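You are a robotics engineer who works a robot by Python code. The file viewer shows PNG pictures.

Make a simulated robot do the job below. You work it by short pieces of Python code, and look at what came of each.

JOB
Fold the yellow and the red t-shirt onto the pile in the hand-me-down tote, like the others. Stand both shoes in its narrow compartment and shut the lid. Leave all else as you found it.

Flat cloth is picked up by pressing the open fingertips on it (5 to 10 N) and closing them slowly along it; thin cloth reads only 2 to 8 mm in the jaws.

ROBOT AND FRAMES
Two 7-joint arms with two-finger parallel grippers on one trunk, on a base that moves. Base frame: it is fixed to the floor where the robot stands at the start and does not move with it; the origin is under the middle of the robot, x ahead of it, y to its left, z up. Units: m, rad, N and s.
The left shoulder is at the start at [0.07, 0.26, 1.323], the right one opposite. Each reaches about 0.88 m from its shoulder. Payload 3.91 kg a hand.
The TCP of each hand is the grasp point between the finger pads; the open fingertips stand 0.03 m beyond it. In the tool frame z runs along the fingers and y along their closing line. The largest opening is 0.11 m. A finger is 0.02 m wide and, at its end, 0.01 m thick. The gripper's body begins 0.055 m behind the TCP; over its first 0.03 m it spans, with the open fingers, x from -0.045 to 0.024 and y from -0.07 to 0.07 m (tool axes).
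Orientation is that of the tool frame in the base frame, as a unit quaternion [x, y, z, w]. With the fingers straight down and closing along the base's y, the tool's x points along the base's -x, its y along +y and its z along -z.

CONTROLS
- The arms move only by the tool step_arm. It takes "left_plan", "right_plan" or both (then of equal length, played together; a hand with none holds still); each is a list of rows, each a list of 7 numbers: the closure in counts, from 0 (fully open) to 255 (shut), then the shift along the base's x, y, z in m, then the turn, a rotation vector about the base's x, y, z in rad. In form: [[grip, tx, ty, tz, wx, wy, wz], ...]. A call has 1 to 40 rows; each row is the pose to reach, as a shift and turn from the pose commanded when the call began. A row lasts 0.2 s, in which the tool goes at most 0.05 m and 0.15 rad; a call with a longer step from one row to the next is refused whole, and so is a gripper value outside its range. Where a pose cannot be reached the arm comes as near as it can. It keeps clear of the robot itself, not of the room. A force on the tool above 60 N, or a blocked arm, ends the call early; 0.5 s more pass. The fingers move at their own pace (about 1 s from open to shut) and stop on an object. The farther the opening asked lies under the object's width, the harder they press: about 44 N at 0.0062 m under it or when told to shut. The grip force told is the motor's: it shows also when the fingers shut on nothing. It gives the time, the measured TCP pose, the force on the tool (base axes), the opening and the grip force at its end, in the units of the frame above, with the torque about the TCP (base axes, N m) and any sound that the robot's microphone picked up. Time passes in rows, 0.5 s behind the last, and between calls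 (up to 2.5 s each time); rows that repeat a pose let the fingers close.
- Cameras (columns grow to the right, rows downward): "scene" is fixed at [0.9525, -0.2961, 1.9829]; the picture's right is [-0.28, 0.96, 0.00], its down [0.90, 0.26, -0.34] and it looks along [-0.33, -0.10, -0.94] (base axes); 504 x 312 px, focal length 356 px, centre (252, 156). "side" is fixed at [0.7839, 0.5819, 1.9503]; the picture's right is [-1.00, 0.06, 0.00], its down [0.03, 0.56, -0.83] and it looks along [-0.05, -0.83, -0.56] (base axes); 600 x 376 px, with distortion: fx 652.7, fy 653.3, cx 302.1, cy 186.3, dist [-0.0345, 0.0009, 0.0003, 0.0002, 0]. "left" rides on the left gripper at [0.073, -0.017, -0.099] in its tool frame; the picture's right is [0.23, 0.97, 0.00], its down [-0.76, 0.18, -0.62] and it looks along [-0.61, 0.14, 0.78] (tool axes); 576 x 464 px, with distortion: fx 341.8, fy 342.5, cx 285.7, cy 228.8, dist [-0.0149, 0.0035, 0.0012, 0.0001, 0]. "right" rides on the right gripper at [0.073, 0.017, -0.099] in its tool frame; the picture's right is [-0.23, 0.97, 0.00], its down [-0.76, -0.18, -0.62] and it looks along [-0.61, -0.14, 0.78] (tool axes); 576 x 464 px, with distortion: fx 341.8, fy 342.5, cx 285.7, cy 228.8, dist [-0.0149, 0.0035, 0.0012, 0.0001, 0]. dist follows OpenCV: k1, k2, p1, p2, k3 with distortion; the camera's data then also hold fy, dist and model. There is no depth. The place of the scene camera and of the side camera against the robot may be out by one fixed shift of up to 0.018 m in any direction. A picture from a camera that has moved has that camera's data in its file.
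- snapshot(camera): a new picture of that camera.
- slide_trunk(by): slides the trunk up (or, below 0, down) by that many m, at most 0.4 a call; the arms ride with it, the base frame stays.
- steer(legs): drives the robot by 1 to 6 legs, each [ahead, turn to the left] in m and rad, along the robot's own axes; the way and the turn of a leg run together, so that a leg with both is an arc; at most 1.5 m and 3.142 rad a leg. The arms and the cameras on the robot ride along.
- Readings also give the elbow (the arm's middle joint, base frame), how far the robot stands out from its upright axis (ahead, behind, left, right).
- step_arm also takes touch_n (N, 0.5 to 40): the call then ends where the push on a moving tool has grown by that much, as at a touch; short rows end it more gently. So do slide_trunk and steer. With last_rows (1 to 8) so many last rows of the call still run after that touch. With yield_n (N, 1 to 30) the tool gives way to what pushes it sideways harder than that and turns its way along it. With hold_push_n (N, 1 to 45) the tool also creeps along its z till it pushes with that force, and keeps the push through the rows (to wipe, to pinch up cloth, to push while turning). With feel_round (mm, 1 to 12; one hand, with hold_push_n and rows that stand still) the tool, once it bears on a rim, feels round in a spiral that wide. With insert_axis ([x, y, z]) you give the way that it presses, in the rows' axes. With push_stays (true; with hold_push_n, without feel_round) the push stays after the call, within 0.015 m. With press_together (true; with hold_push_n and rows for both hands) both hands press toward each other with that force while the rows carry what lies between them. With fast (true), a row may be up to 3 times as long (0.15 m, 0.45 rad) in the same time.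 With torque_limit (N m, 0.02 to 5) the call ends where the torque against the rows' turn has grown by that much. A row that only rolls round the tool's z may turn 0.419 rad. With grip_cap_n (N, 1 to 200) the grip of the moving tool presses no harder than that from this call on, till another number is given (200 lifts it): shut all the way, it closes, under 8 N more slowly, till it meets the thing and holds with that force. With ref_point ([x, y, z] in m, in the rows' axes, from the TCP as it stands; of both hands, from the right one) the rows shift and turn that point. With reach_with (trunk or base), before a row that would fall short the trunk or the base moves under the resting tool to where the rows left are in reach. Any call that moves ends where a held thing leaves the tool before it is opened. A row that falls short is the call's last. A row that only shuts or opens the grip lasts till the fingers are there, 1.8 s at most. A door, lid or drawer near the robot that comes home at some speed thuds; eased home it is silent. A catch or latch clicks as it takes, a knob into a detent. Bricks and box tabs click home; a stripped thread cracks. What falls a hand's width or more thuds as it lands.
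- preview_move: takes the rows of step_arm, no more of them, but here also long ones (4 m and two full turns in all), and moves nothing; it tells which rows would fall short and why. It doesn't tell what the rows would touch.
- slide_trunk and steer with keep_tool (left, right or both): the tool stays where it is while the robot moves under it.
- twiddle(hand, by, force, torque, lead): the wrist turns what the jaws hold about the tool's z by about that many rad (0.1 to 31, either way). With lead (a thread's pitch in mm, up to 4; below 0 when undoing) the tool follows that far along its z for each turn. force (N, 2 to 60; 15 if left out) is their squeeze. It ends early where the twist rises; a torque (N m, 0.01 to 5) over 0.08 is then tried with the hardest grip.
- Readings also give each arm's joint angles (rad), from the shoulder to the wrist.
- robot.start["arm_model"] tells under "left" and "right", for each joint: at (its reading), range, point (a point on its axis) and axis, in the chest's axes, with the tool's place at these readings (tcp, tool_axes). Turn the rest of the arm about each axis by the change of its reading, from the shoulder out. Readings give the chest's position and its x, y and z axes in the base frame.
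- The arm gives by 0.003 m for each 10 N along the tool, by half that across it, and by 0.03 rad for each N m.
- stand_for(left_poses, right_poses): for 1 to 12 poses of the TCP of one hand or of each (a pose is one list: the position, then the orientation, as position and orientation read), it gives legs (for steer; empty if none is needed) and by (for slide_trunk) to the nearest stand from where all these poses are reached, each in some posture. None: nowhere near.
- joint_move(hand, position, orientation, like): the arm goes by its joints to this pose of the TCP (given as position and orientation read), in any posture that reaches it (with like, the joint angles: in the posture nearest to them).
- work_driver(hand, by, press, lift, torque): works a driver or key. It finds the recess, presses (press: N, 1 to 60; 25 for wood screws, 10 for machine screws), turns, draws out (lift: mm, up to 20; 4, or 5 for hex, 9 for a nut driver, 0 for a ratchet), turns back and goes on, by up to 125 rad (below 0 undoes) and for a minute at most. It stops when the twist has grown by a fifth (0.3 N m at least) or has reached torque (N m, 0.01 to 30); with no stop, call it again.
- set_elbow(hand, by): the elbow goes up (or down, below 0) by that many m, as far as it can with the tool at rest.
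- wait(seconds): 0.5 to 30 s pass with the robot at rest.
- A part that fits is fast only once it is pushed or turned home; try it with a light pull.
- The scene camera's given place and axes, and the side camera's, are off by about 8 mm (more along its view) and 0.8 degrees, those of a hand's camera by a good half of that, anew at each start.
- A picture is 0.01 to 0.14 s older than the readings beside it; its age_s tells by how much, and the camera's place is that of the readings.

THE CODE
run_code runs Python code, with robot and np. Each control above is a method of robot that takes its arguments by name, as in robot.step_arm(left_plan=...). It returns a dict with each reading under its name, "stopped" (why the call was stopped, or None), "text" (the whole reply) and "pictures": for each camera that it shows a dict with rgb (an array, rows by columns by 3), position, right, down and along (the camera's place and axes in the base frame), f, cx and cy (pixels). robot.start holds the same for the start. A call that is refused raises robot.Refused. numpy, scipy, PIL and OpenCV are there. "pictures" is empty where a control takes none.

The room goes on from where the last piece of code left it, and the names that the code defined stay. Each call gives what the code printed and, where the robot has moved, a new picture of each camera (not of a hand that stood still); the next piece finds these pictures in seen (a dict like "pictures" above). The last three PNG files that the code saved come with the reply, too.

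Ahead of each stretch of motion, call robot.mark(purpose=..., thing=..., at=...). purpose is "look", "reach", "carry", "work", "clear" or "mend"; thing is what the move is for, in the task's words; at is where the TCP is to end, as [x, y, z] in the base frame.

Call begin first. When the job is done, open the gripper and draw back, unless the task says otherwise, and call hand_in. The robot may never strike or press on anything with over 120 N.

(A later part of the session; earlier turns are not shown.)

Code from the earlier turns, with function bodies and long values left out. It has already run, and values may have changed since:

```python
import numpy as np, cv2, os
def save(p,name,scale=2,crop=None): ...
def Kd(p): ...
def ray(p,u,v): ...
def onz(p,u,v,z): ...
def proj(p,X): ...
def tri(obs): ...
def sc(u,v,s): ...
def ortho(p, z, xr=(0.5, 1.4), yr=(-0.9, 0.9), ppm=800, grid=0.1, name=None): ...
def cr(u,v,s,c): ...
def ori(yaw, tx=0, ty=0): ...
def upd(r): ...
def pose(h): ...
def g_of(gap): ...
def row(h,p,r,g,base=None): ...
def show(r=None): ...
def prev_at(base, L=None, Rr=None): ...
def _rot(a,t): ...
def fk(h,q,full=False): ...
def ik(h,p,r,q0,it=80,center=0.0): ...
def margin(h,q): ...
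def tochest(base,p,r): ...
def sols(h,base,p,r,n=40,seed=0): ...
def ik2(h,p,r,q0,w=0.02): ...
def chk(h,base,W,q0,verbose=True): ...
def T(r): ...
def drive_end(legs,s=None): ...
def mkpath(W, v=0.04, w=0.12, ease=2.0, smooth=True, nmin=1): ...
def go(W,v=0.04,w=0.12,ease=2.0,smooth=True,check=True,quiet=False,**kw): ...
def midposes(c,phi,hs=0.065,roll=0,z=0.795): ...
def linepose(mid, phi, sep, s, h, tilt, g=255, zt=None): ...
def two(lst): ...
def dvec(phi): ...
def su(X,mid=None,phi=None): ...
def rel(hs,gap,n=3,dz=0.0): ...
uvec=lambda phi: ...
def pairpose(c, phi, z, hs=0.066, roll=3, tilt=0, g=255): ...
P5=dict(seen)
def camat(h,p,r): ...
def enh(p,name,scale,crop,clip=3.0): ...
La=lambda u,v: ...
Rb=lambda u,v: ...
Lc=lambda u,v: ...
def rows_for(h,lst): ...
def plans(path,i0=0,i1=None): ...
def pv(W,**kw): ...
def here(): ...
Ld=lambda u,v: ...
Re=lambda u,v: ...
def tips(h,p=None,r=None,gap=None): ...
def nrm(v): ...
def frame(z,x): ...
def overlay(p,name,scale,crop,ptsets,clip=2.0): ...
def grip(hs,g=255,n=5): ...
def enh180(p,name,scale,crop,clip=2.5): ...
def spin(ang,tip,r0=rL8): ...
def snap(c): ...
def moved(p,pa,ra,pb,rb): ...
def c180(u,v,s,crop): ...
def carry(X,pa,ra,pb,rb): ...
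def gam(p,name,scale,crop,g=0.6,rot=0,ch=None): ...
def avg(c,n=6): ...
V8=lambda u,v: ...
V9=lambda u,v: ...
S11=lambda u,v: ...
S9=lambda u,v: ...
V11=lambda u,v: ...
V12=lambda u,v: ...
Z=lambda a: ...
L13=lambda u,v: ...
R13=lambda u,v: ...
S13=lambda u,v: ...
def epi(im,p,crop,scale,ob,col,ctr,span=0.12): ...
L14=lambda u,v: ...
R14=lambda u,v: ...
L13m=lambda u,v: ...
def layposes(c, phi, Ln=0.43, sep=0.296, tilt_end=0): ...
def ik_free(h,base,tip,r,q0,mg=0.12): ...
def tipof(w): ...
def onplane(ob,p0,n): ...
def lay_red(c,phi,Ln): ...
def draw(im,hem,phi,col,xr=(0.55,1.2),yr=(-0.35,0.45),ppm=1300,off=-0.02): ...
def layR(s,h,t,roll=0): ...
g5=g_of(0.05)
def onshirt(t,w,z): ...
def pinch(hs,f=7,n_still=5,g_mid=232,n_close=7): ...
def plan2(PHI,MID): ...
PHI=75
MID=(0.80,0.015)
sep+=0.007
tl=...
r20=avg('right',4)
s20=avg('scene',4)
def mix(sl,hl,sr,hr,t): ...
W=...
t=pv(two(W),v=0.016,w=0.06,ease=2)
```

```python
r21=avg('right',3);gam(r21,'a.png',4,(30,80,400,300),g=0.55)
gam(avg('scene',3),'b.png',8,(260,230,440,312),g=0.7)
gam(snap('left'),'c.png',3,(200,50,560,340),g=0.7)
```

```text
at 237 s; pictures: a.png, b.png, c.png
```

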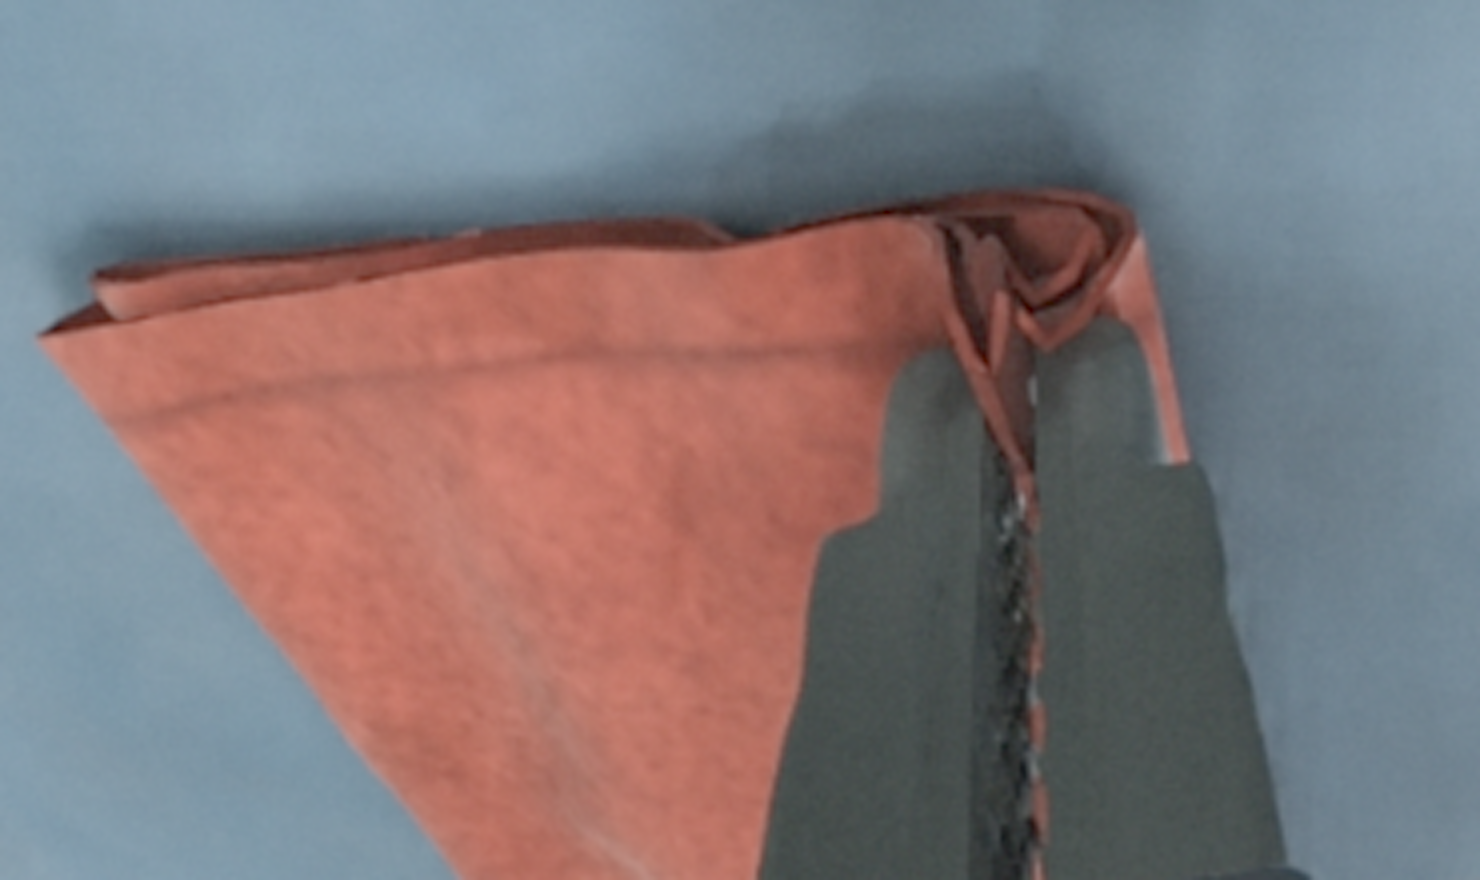

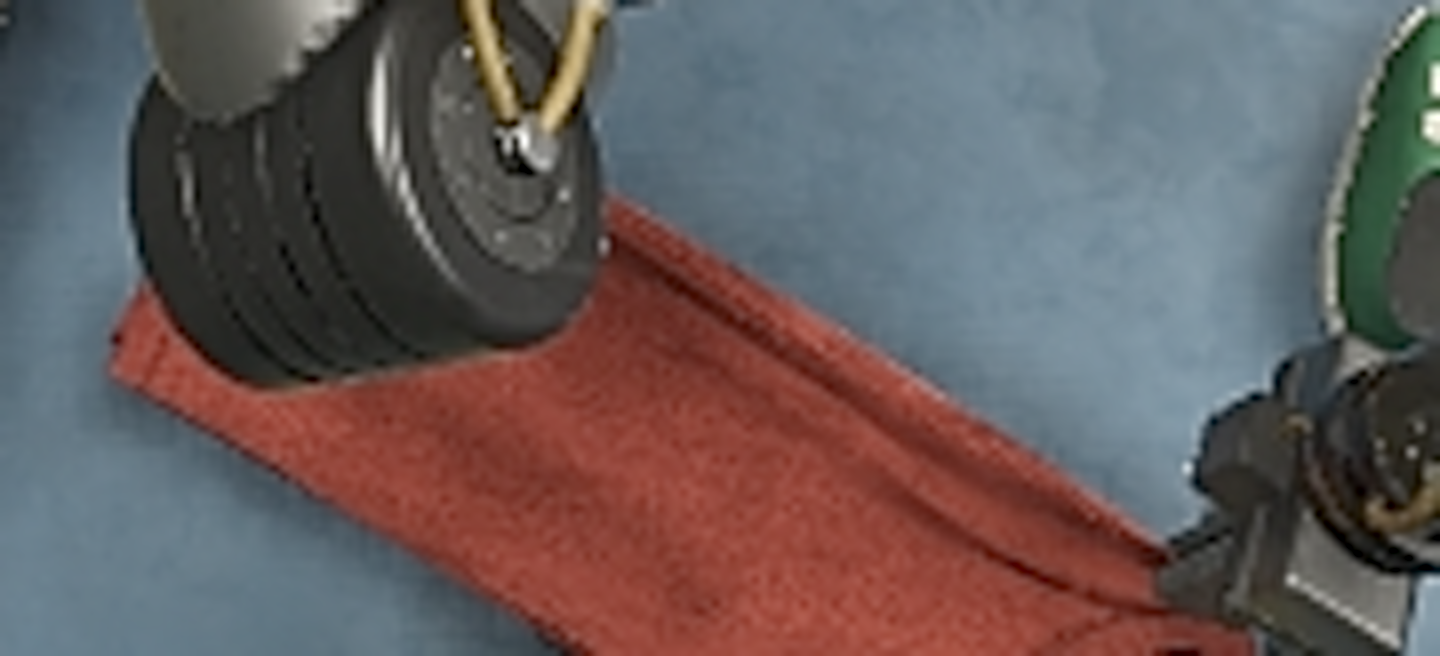

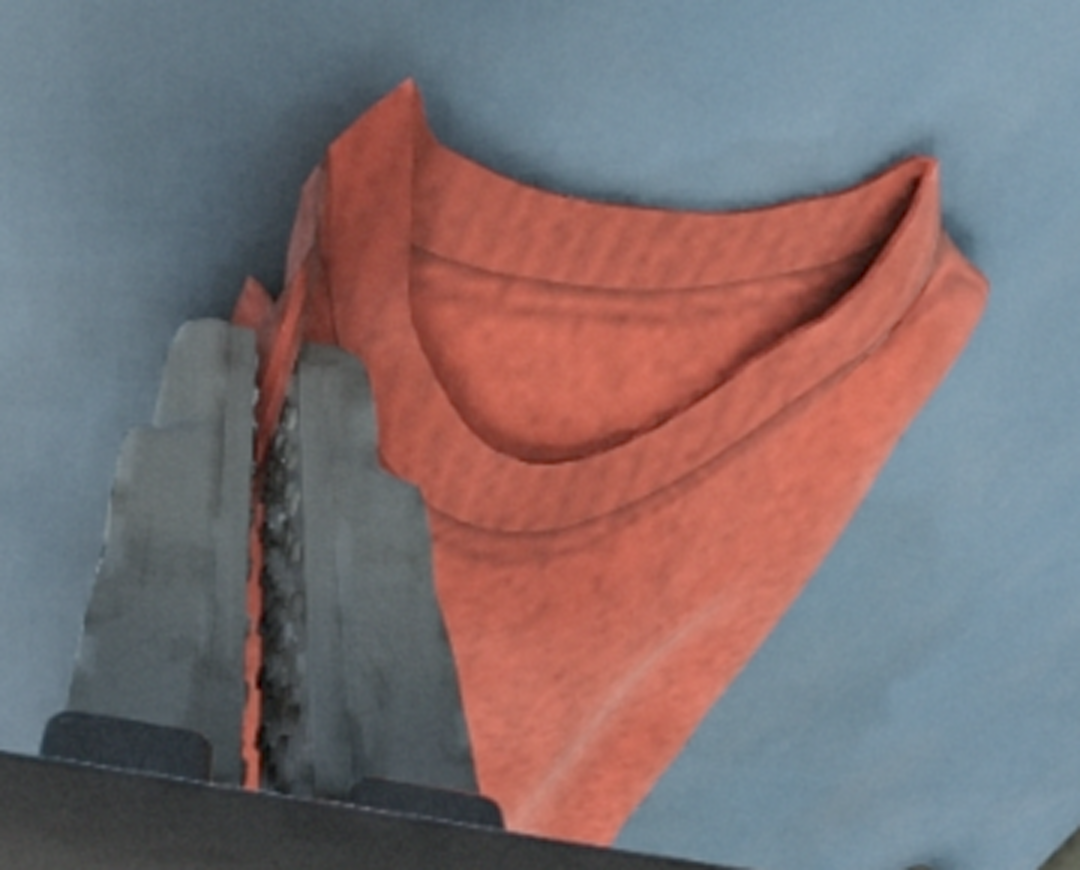

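```python
g4=g_of(0.048)
w1=linepose(MID,PHI,sep,0.008,0.07,10,g=g4)
w2=((np.array([0.83,0.13,1.0]),ori(-60),g4),(np.array([0.88,-0.12,1.0]),ori(120),g4))
t=pv(two([w1,w2]));print(t)
robot.mark(purpose='clear',thing='red t-shirt',at=list(w2[0][0]))
if 'every row' in t:
    rel(['left','right'],0.04,n=3,dz=0.004)
    r=go(two([w1,w2]),v=0.035)
```

```text
11 rows: every row is in reach
left [0.8294 0.1293 1.0005] z [ 0.    0.01 -1.  ] x [-0.5   0.87  0.  ] F [0.0, -0.2, 0.2] gap 0.048 gf 0.0 q [1.929, 0.157, -1.998, 1.571, -1.208, 0.349, 1.524] elb [0.6409, 0.265, 1.331]
right [ 0.8797 -0.1206  1.0003] z [ 0. -0. -1.] x [ 0.5  -0.87  0.  ] F [-0.4, -0.2, 0.1] gap 0.0476 gf 0.0 q [2.018, 0.337, -2.077, 1.899, -1.11, 0.284, 1.4] elb [0.8729, -0.343, 1.355]
base [0.3611, -0.1711, 0.391] chest [0.3594, -0.1698, 1.2104] t 241.2
at 241 s; pictures: scene, right, left, side
```

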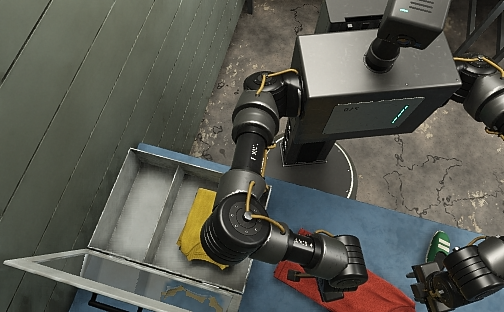

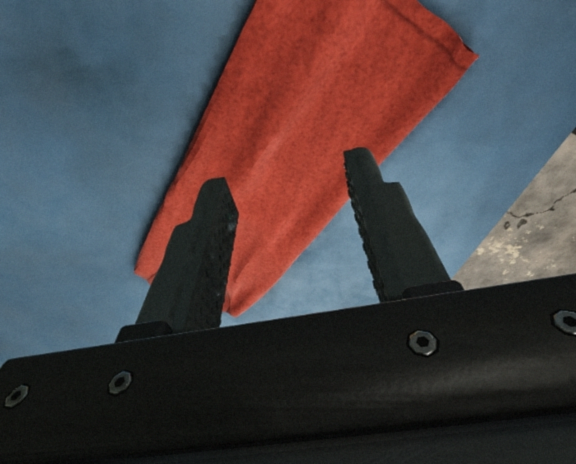

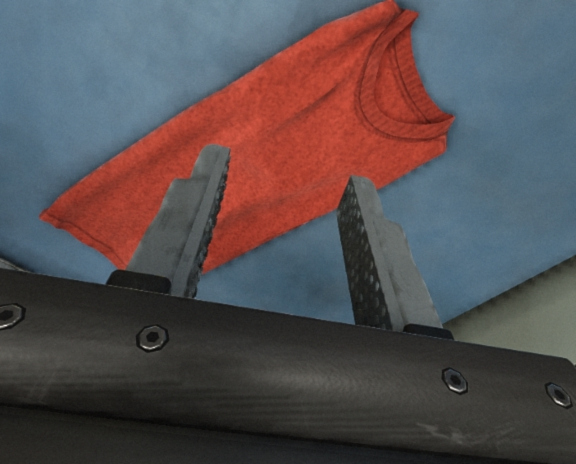

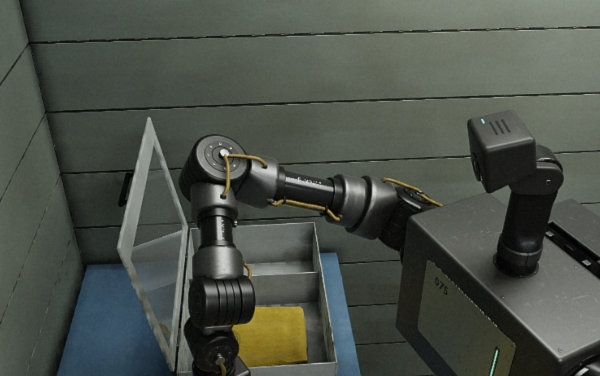

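```python
P22=dict(seen);l,r_=seen['left'],seen['right']
ortho(l,0.77,xr=(0.65,1.1),yr=(-0.3,0.3),ppm=1700,grid=0.05,name='b.png');ortho(r_,0.77,xr=(0.65,1.1),yr=(-0.3,0.3),ppm=1700,grid=0.05,name='c.png');
for nm,p,u,v in (('hem near',l,40,217),('sh near',l,393,1),('collar near',l,418,13),('collar far',l,456,118),('sh far',l,447,151),('edge near',l,200,101),('edge near',l,150,132),('edge far',l,280,234),('edge far',l,240,254),('hem near r',r_,478,57),('far r',r_,200,120),('far r',r_,225,70),('near r',r_,385,160),('near r',r_,340,208),('sh far r',r_,135,271)):
    print(nm,su(onz(p,u,v,0.769)))
```

```text
hem near (-0.0145, -0.2199)
sh near (0.0047, 0.219)
collar near (0.0235, 0.2336)
collar far (0.1296, 0.2366)
sh far (0.1602, 0.219)
edge near (-0.0167, 0.0333)
edge near (-0.02, -0.0297)
edge far (0.1615, 0.01)
edge far (0.1621, -0.0524)
hem near r (-0.0283, -0.2045)
far r (0.1581, -0.0214)
far r (0.1571, -0.0764)
near r (-0.0265, -0.0848)
near r (-0.0237, -0.0098)
sh far r (0.1512, 0.2227)
at 241 s; pictures: b.png, c.png
```

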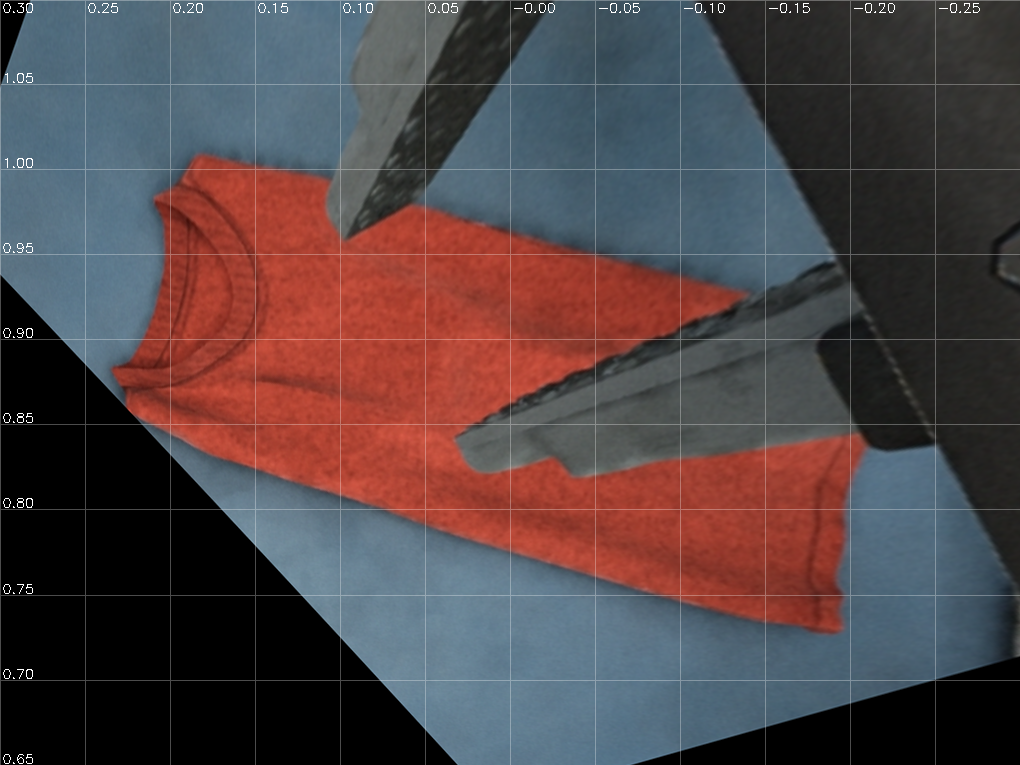

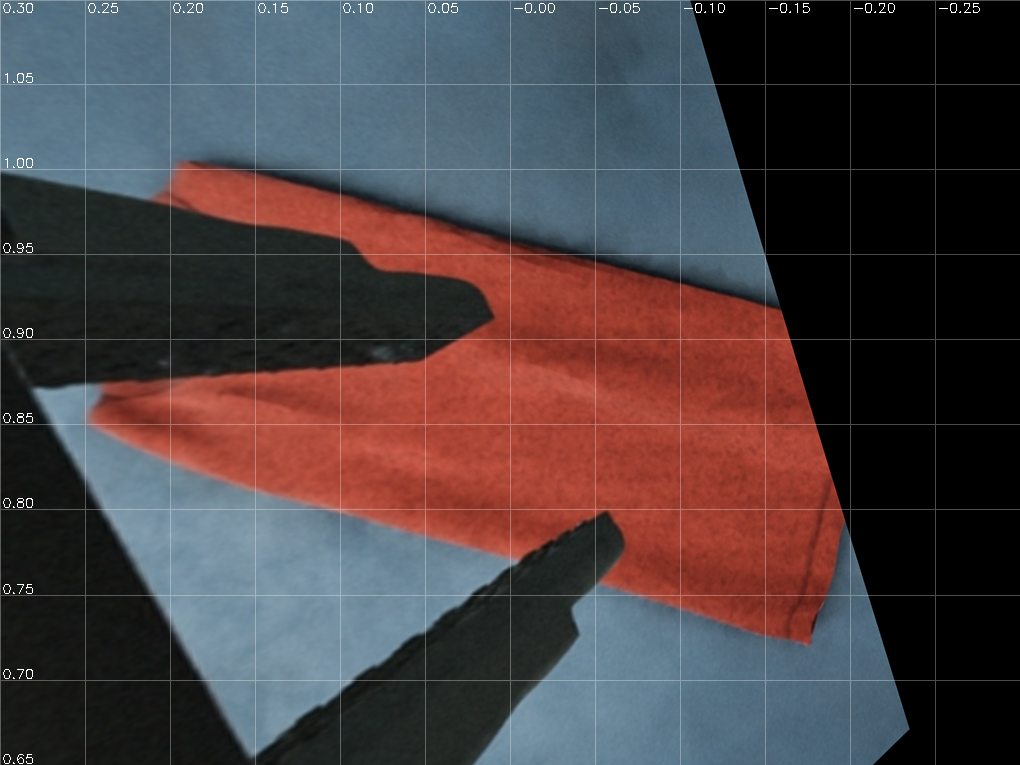

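```python
c=np.array(MID)+0.069*dvec(PHI)+0.007*uvec(PHI);print(c)
a,b=midposes(c,PHI,hs=0.0665,roll=3,z=0.807)
W={'left':[(a[0]+[-0.005,0.015,0.06],a[1],g5),(a[0],a[1],g5)],'right':[(b[0]+[0.005,-0.015,0.06],b[1],g5),(b[0],b[1],g5)]}
robot.mark(purpose='reach',thing='red t-shirt',at=list(a[0]))
r=go(W,v=0.03,w=0.11)
```

```text
[0.86846062 0.00390297]
left [0.8045 0.0214 0.8063] z [ 0.05 -0.02 -1.  ] x [-0.96  0.26 -0.05] F [0.1, -0.1, 0.3] gap 0.048 gf 0.0 q [1.496, -0.021, -1.99, 1.503, -1.114, -0.086, 2.44] elb [0.683, 0.209, 1.17]
right [ 0.9332 -0.0131  0.8065] z [-0.05  0.01 -1.  ] x [ 0.96 -0.26 -0.05] F [-0.2, -0.2, 0.1] gap 0.0495 gf 0.1 q [1.555, -0.003, -2.201, 1.1, -0.974, 0.307, 0.276] elb [0.863, -0.212, 1.187]
base [0.3611, -0.1711, 0.391] chest [0.3595, -0.1695, 1.2107] t 244.4
at 244 s; pictures: scene, right, left, side
```

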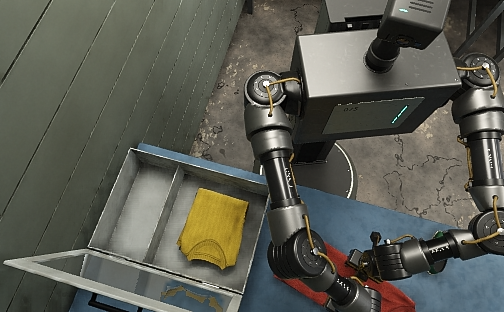

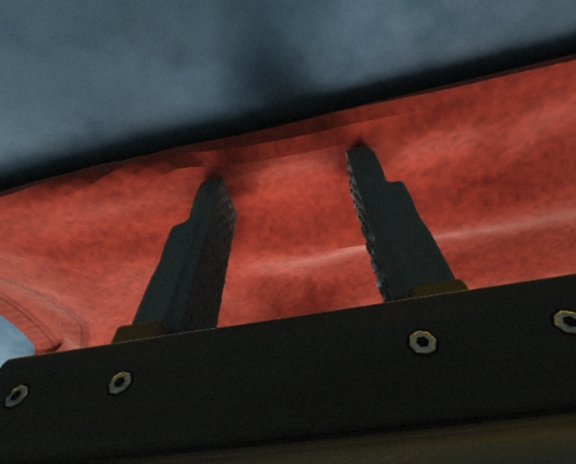

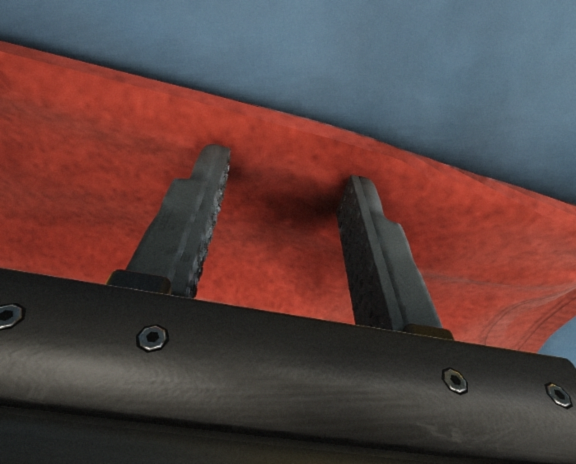

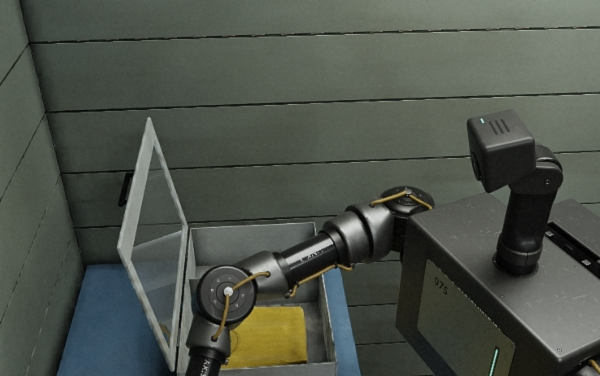

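```python
robot.mark(purpose='work',thing='red t-shirt',at=[0.8045,0.021,0.795])
r=pinch(['left','right'],f=8,n_still=9,g_mid=225)
```

```text
left [0.8048 0.0204 0.7947] z [ 0.05 -0.01 -1.  ] x [-0.97  0.26 -0.05] F [-0.7, -0.6, 7.8] gap 0.007 gf 26.3 q [1.47, -0.028, -1.998, 1.473, -1.101, -0.099, 2.423] elb [0.683, 0.206, 1.16]
right [ 0.9313 -0.0126  0.7949] z [-0.04  0.01 -1.  ] x [ 0.96 -0.26 -0.05] F [0.2, -0.5, 6.7] gap 0.0066 gf 26.5 q [1.531, -0.012, -2.206, 1.075, -0.965, 0.293, 0.271] elb [0.86, -0.209, 1.177]
base [0.3611, -0.1711, 0.391] chest [0.3579, -0.1702, 1.2107] t 248.8
at 249 s; pictures: scene, right, left, side
```

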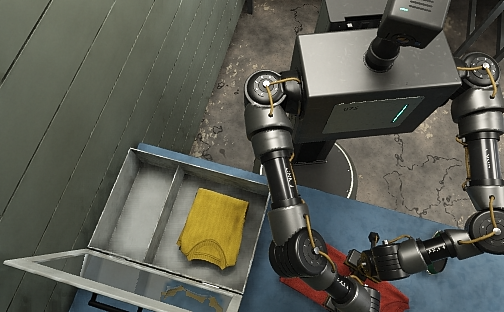

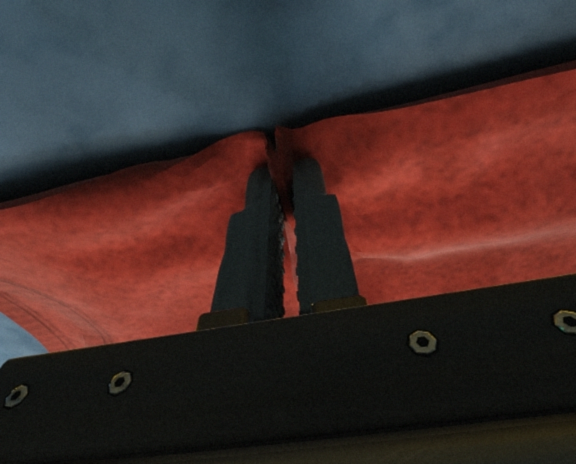

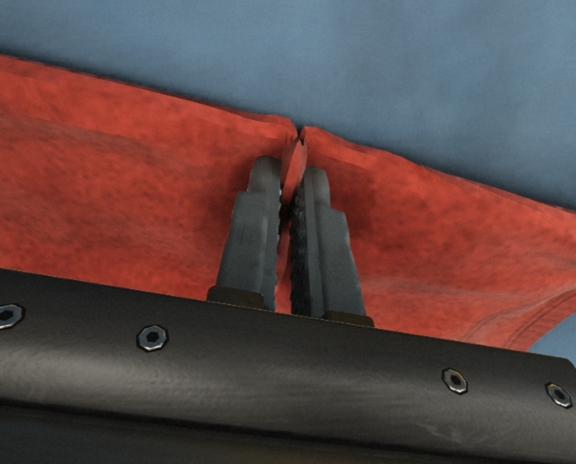

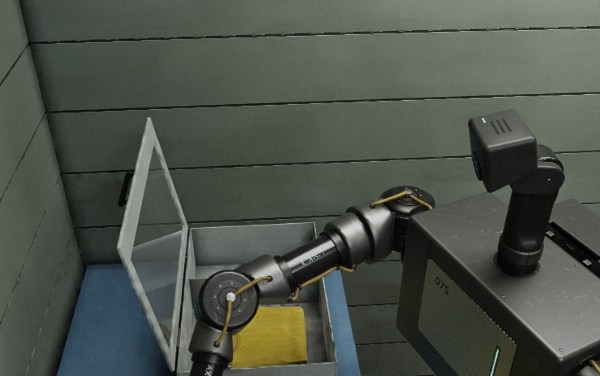

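```python
HS=0.0648
W=[pairpose(c,PHI,0.86,HS),pairpose(c,PHI-3,1.0,HS),pairpose((0.885,-0.045),44.5,1.15,HS,tilt=8)]
robot.mark(purpose='carry',thing='red t-shirt',at=[0.735,-0.392,0.895])
r=go(two(W),v=0.028,w=0.08,ease=3)
```

```text
left [8.3580e-01 2.0000e-04 1.1757e+00] z [ 0.14  0.06 -0.99] x [-0.69  0.72 -0.05] F [0.1, -0.2, -0.2] gap 0.007 gf 25.9 q [2.321, -0.101, -1.913, 1.492, -1.211, 0.627, 1.974] elb [0.608, 0.144, 1.457]
right [ 0.9294 -0.0958  1.1761] z [ 0.06  0.14 -0.99] x [ 0.71 -0.71 -0.06] F [-0.5, 0.1, -0.5] gap 0.0066 gf 25.2 q [2.297, 0.34, -2.021, 1.63, -1.196, 0.595, 0.918] elb [0.824, -0.365, 1.443]
base [0.3611, -0.1711, 0.391] chest [0.3595, -0.1696, 1.2101] t 252.9
at 253 s; pictures: scene, right, left, side
```

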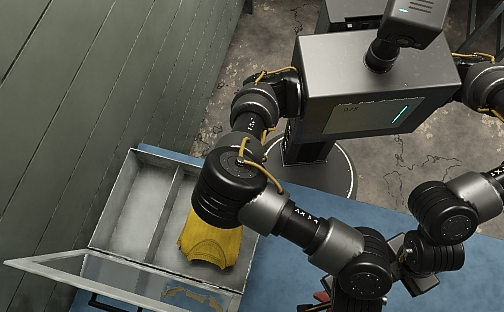

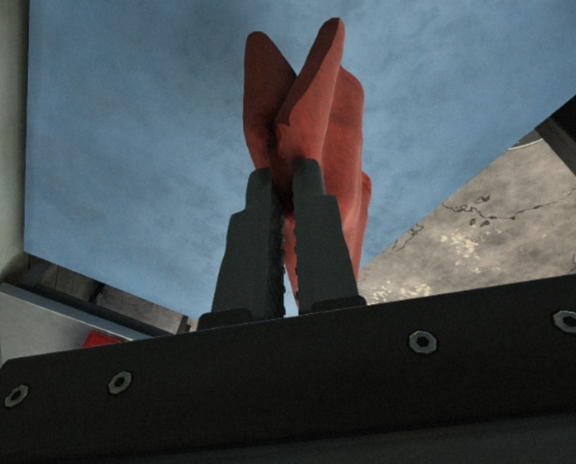

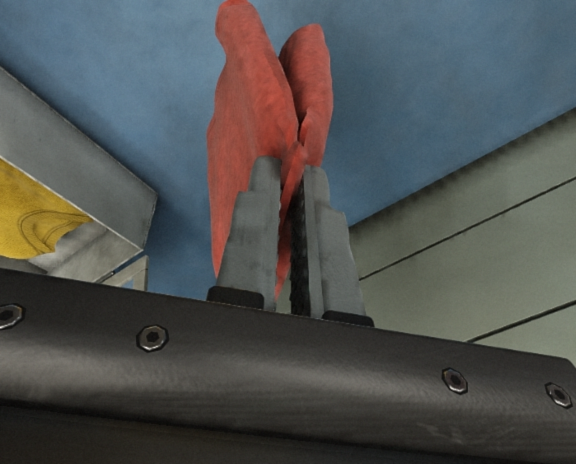

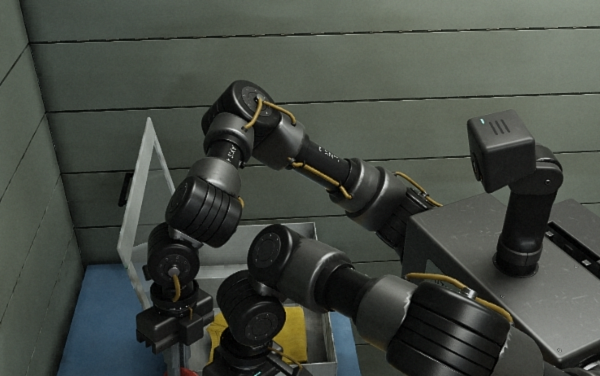

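```python
robot.mark(purpose='carry',thing='red t-shirt',at=[0.735,-0.392,0.895])
r=upd(robot.steer(legs=[[0,-0.388-0.391]]));show(r)
```

```text
left [ 0.8224 -0.3746  1.1758] z [ 0.14 -0.05 -0.99] x [-0.    1.   -0.05] F [0.0, -0.4, 0.0] gap 0.007 gf 25.0 q [2.32, -0.101, -1.913, 1.492, -1.213, 0.625, 1.974] elb [0.756, -0.114, 1.457]
right [ 0.8235 -0.5084  1.1759] z [ 0.14  0.06 -0.99] x [ 0.02 -1.   -0.06] F [-0.1, 0.1, -0.4] gap 0.0062 gf 24.2 q [2.295, 0.34, -2.019, 1.63, -1.197, 0.593, 0.922] elb [0.561, -0.632, 1.443]
base [0.3576, -0.1678, -0.366] chest [0.3596, -0.1695, 1.2102] t 257.2
at 258 s; pictures: scene, right, left, side
```

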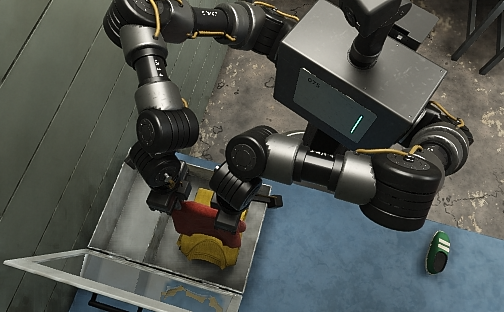

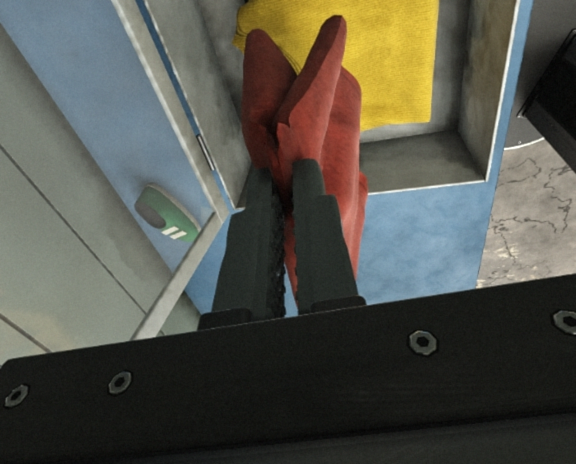

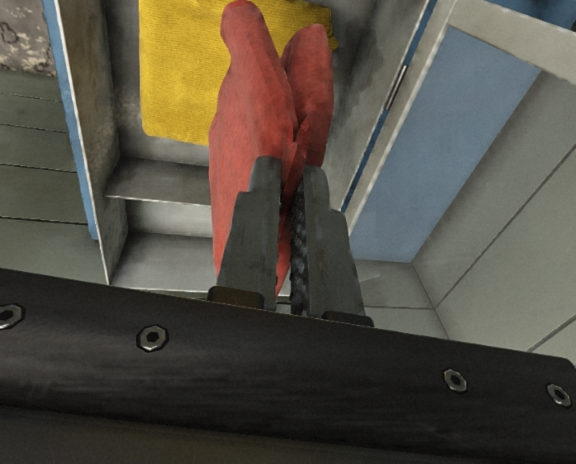

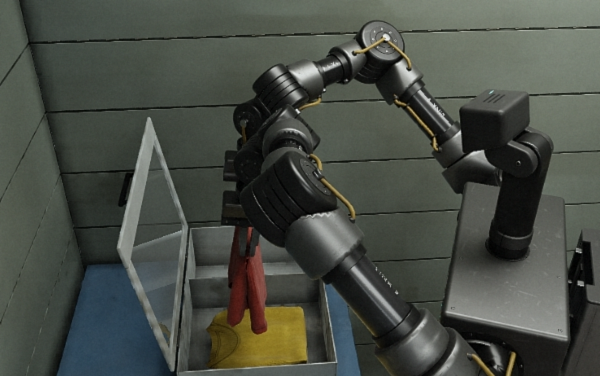

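```python
P23=dict(seen);l,r_,sd5=seen['left'],seen['right'],seen['side']
save(sd5,'a.png',6,crop=(170,215,350,376))
r5,l5=P5['right'],P5['left']
print('near-left',tri([(r_,431,121),(r5,367,150)]),tri([(r_,431,121),(l5,222,227)]),tri([(r_,431,121),(P5['scene'],249,203)]))
print('near-right',tri([(l,144,133),(l5,246,304)]),tri([(l,144,133),(sd5,302,307)]))
print('collar R',tri([(r_,233,42),(r5,143,123)]),'neck',tri([(r5,231,165),(l5,329,254)]))
print('hem end L',tri([(l,238,2),(sd5,260,333)]),'collar end L',tri([(l,312,25),(sd5,234,324)]))
ortho(l,0.835,xr=(0.6,1.05),yr=(-0.7,-0.25),ppm=1600,grid=0.05,name='b.png');ortho(r_,0.835,xr=(0.6,1.05),yr=(-0.7,-0.25),ppm=1600,grid=0.05,name='c.png');
```

```text
near-left (array([ 0.7147, -0.3868,  0.8744]), [0.0044, 0.0044]) (array([ 0.7108, -0.3668,  0.8441]), [0.0032, 0.0032]) (array([ 0.715 , -0.3742,  0.8587]), [0.0043, 0.0043])
near-right (array([ 0.7154, -0.5334,  0.8449]), [0.0003, 0.0003]) (array([ 0.7174, -0.5283,  0.854 ]), [0.0, 0.0])
collar R (array([ 0.9343, -0.4963,  0.8305]), [0.0, 0.0]) neck (array([ 0.8592, -0.4235,  0.8573]), [0.0003, 0.0003])
hem end L (array([ 0.8096, -0.3459,  0.9661]), [0.0038, 0.0038]) collar end L (array([ 0.861 , -0.3441,  0.9956]), [0.0032, 0.0032])
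at 258 s; pictures: a.png, b.png, c.png
```

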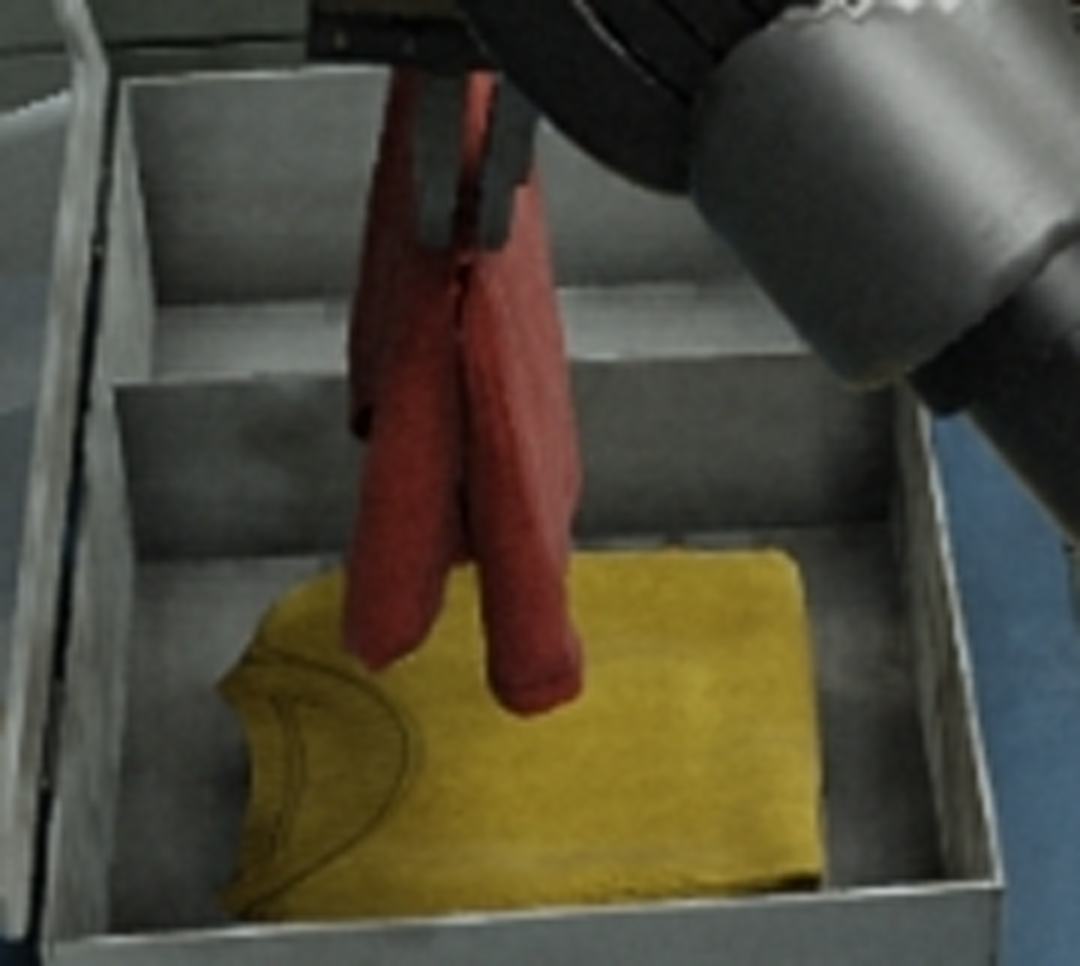

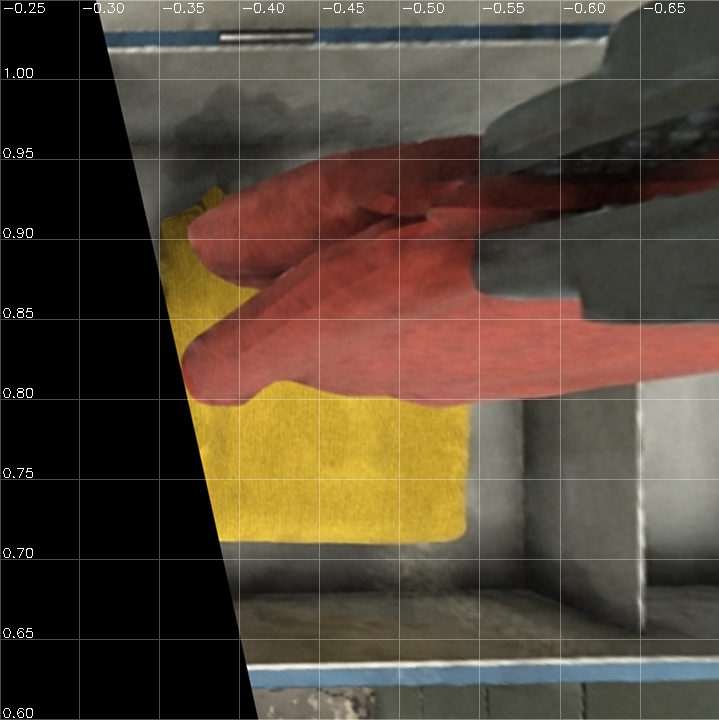

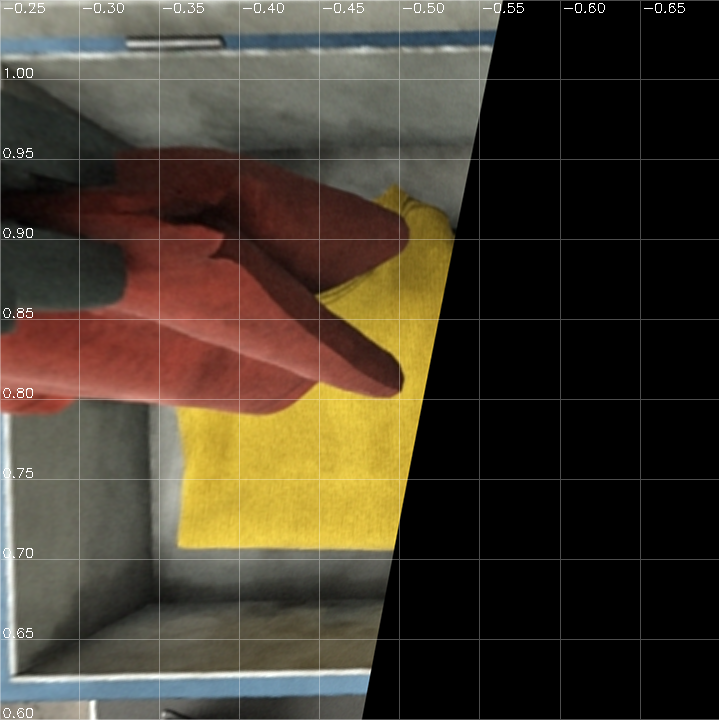

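```python
YC=-0.456;PH=0.5
W=[pairpose((0.90,YC),PH,1.11,HS,tilt=12),pairpose((0.935,YC),PH,1.06,HS,tilt=14),pairpose((0.932,YC),PH,1.027,HS,tilt=14),pairpose((0.872,YC),PH,1.014,HS,tilt=20),pairpose((0.812,YC),PH,0.978,HS,tilt=25)]
W2=[pairpose((0.763,YC),PH,0.922,HS,tilt=22),pairpose((0.735,YC),PH,0.873,HS,tilt=15)]
print(pv(two(W+W2),v=0.016,w=0.06))
robot.mark(purpose='carry',thing='red t-shirt',at=[0.727,-0.39,0.90])
r=go(two(W),v=[0.025,0.02,0.014,0.016,0.016],w=0.06,ease=2)
```

```text
30 rows: every row is in reach
left [ 0.7985 -0.3903  1.0052] z [ 0.42 -0.05 -0.91] x [ 0.01  1.   -0.04] F [0.4, -0.8, 0.1] gap 0.0066 gf 24.7 q [2.077, -0.298, -2.028, 1.731, -1.18, 0.051, 2.346] elb [0.763, -0.192, 1.37]
right [ 0.7993 -0.523   1.0051] z [ 0.42  0.06 -0.91] x [ 0.03 -1.   -0.05] F [-0.1, 0.2, -0.5] gap 0.0062 gf 23.9 q [2.0, 0.557, -2.079, 2.08, -0.916, -0.175, 1.089] elb [0.561, -0.714, 1.336]
base [0.3576, -0.1678, -0.366] chest [0.3593, -0.17, 1.2101] t 262.8
at 263 s; pictures: scene, right, left, side
```

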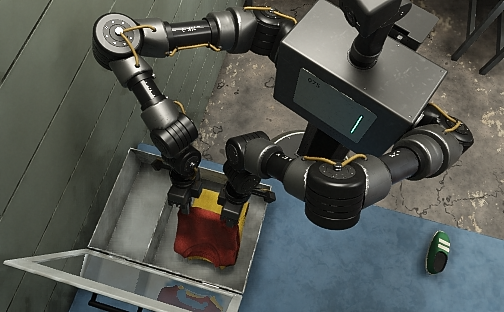

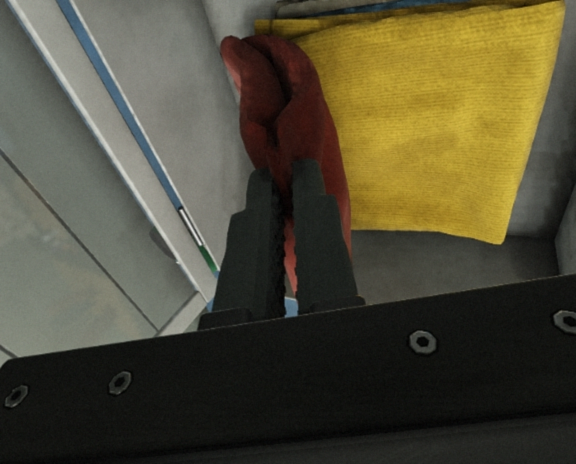

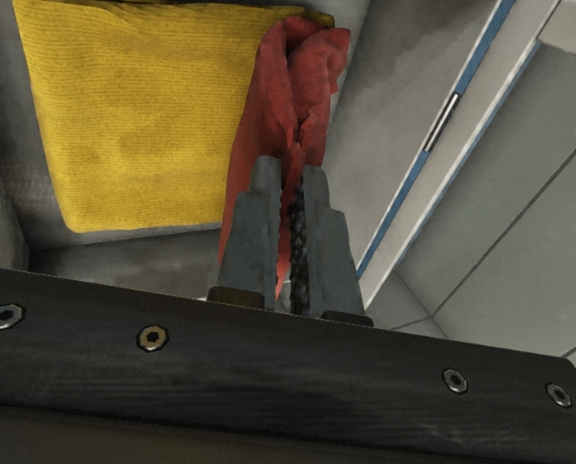

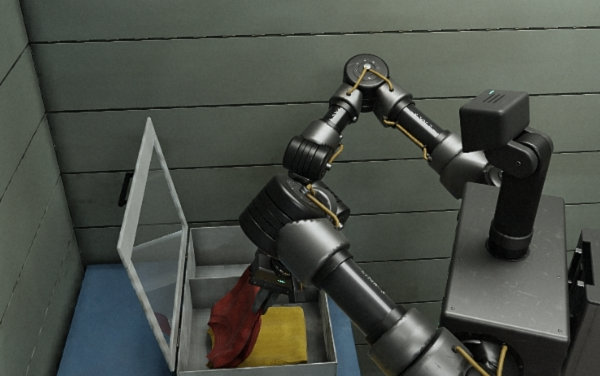

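```python
W2=[pairpose((0.763,-0.454),PH,0.922,HS,tilt=22),pairpose((0.734,-0.454),PH,0.873,HS,tilt=15)]
r=go(two(W2),v=0.015,w=0.06,ease=2)
```

```text
left [ 0.7256 -0.3872  0.902 ] z [ 0.26 -0.06 -0.96] x [ 0.01  1.   -0.06] F [0.1, -0.6, 0.5] gap 0.0066 gf 24.7 q [1.805, -0.339, -2.018, 1.758, -1.18, -0.093, 2.442] elb [0.782, -0.214, 1.278]
right [ 0.7272 -0.5201  0.902 ] z [ 0.26  0.05 -0.96] x [ 0.02 -1.   -0.05] F [0.2, 0.1, -0.1] gap 0.0062 gf 23.1 q [1.822, 0.553, -2.178, 2.164, -0.902, -0.291, 1.122] elb [0.577, -0.72, 1.277]
base [0.3576, -0.1678, -0.366] chest [0.3592, -0.1699, 1.2107] t 265.9
at 266 s; pictures: scene, right, left, side
```

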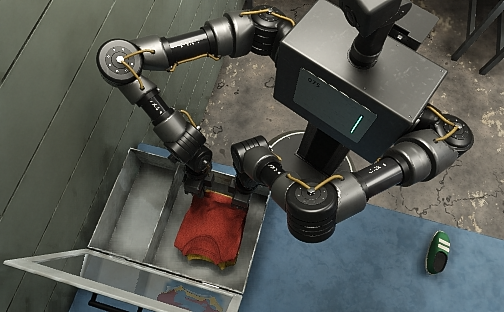

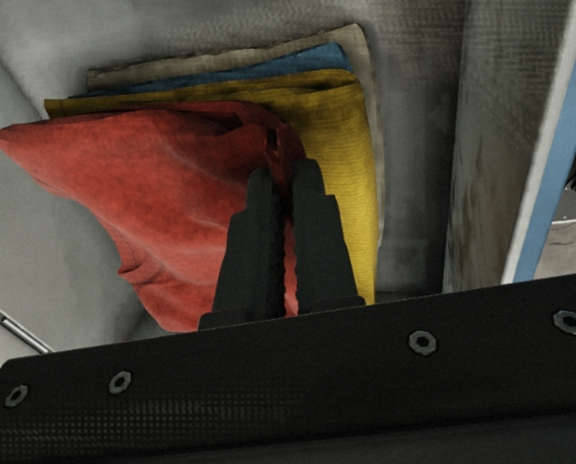

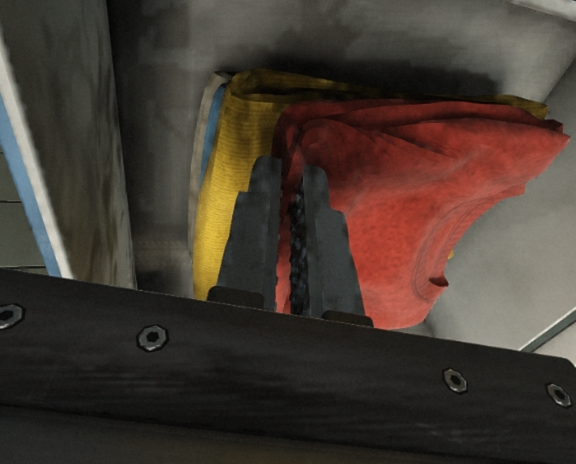

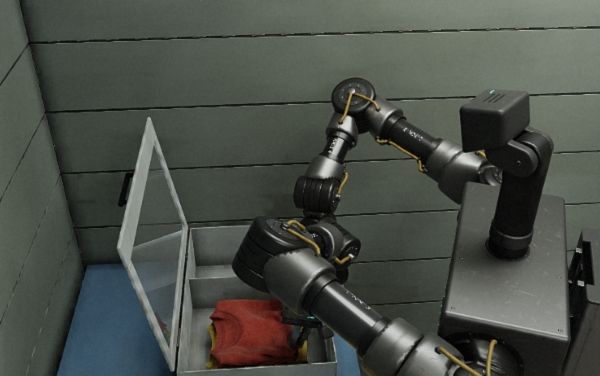

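```python
robot.mark(purpose='clear',thing='red t-shirt',at=[0.85,-0.2,1.09])
rel(['left','right'],0.04,n=3,dz=0.003)
g4=g_of(0.04)
W=[pairpose((0.73,-0.454),PH,0.95,HS+0.003,tilt=8,g=g4),((np.array([0.86,-0.22,1.09]),ori(-95),g_of(0.09)),(np.array([0.76,-0.52,1.10]),ori(75),g_of(0.09)))]
r=go(two(W),v=0.035)
```

```text
left [ 0.8604 -0.2193  1.09  ] z [ 0.    0.01 -1.  ] x [0.08 1.   0.01] F [0.4, -0.2, 0.3] gap 0.0909 gf 0.0 q [2.157, 0.304, -1.946, 1.883, -1.227, 0.475, 1.836] elb [0.841, 0.018, 1.406]
right [ 0.76   -0.5194  1.1003] z [ 0. -0. -1.] x [-0.26 -0.97  0.  ] F [-0.2, -0.1, 0.1] gap 0.0913 gf 0.1 q [2.239, 0.4, -2.073, 1.89, -1.173, 0.506, 1.332] elb [0.561, -0.655, 1.421]
base [0.3576, -0.1678, -0.366] chest [0.3595, -0.1696, 1.2106] t 270.2
at 270 s; pictures: scene, right, left, side
```

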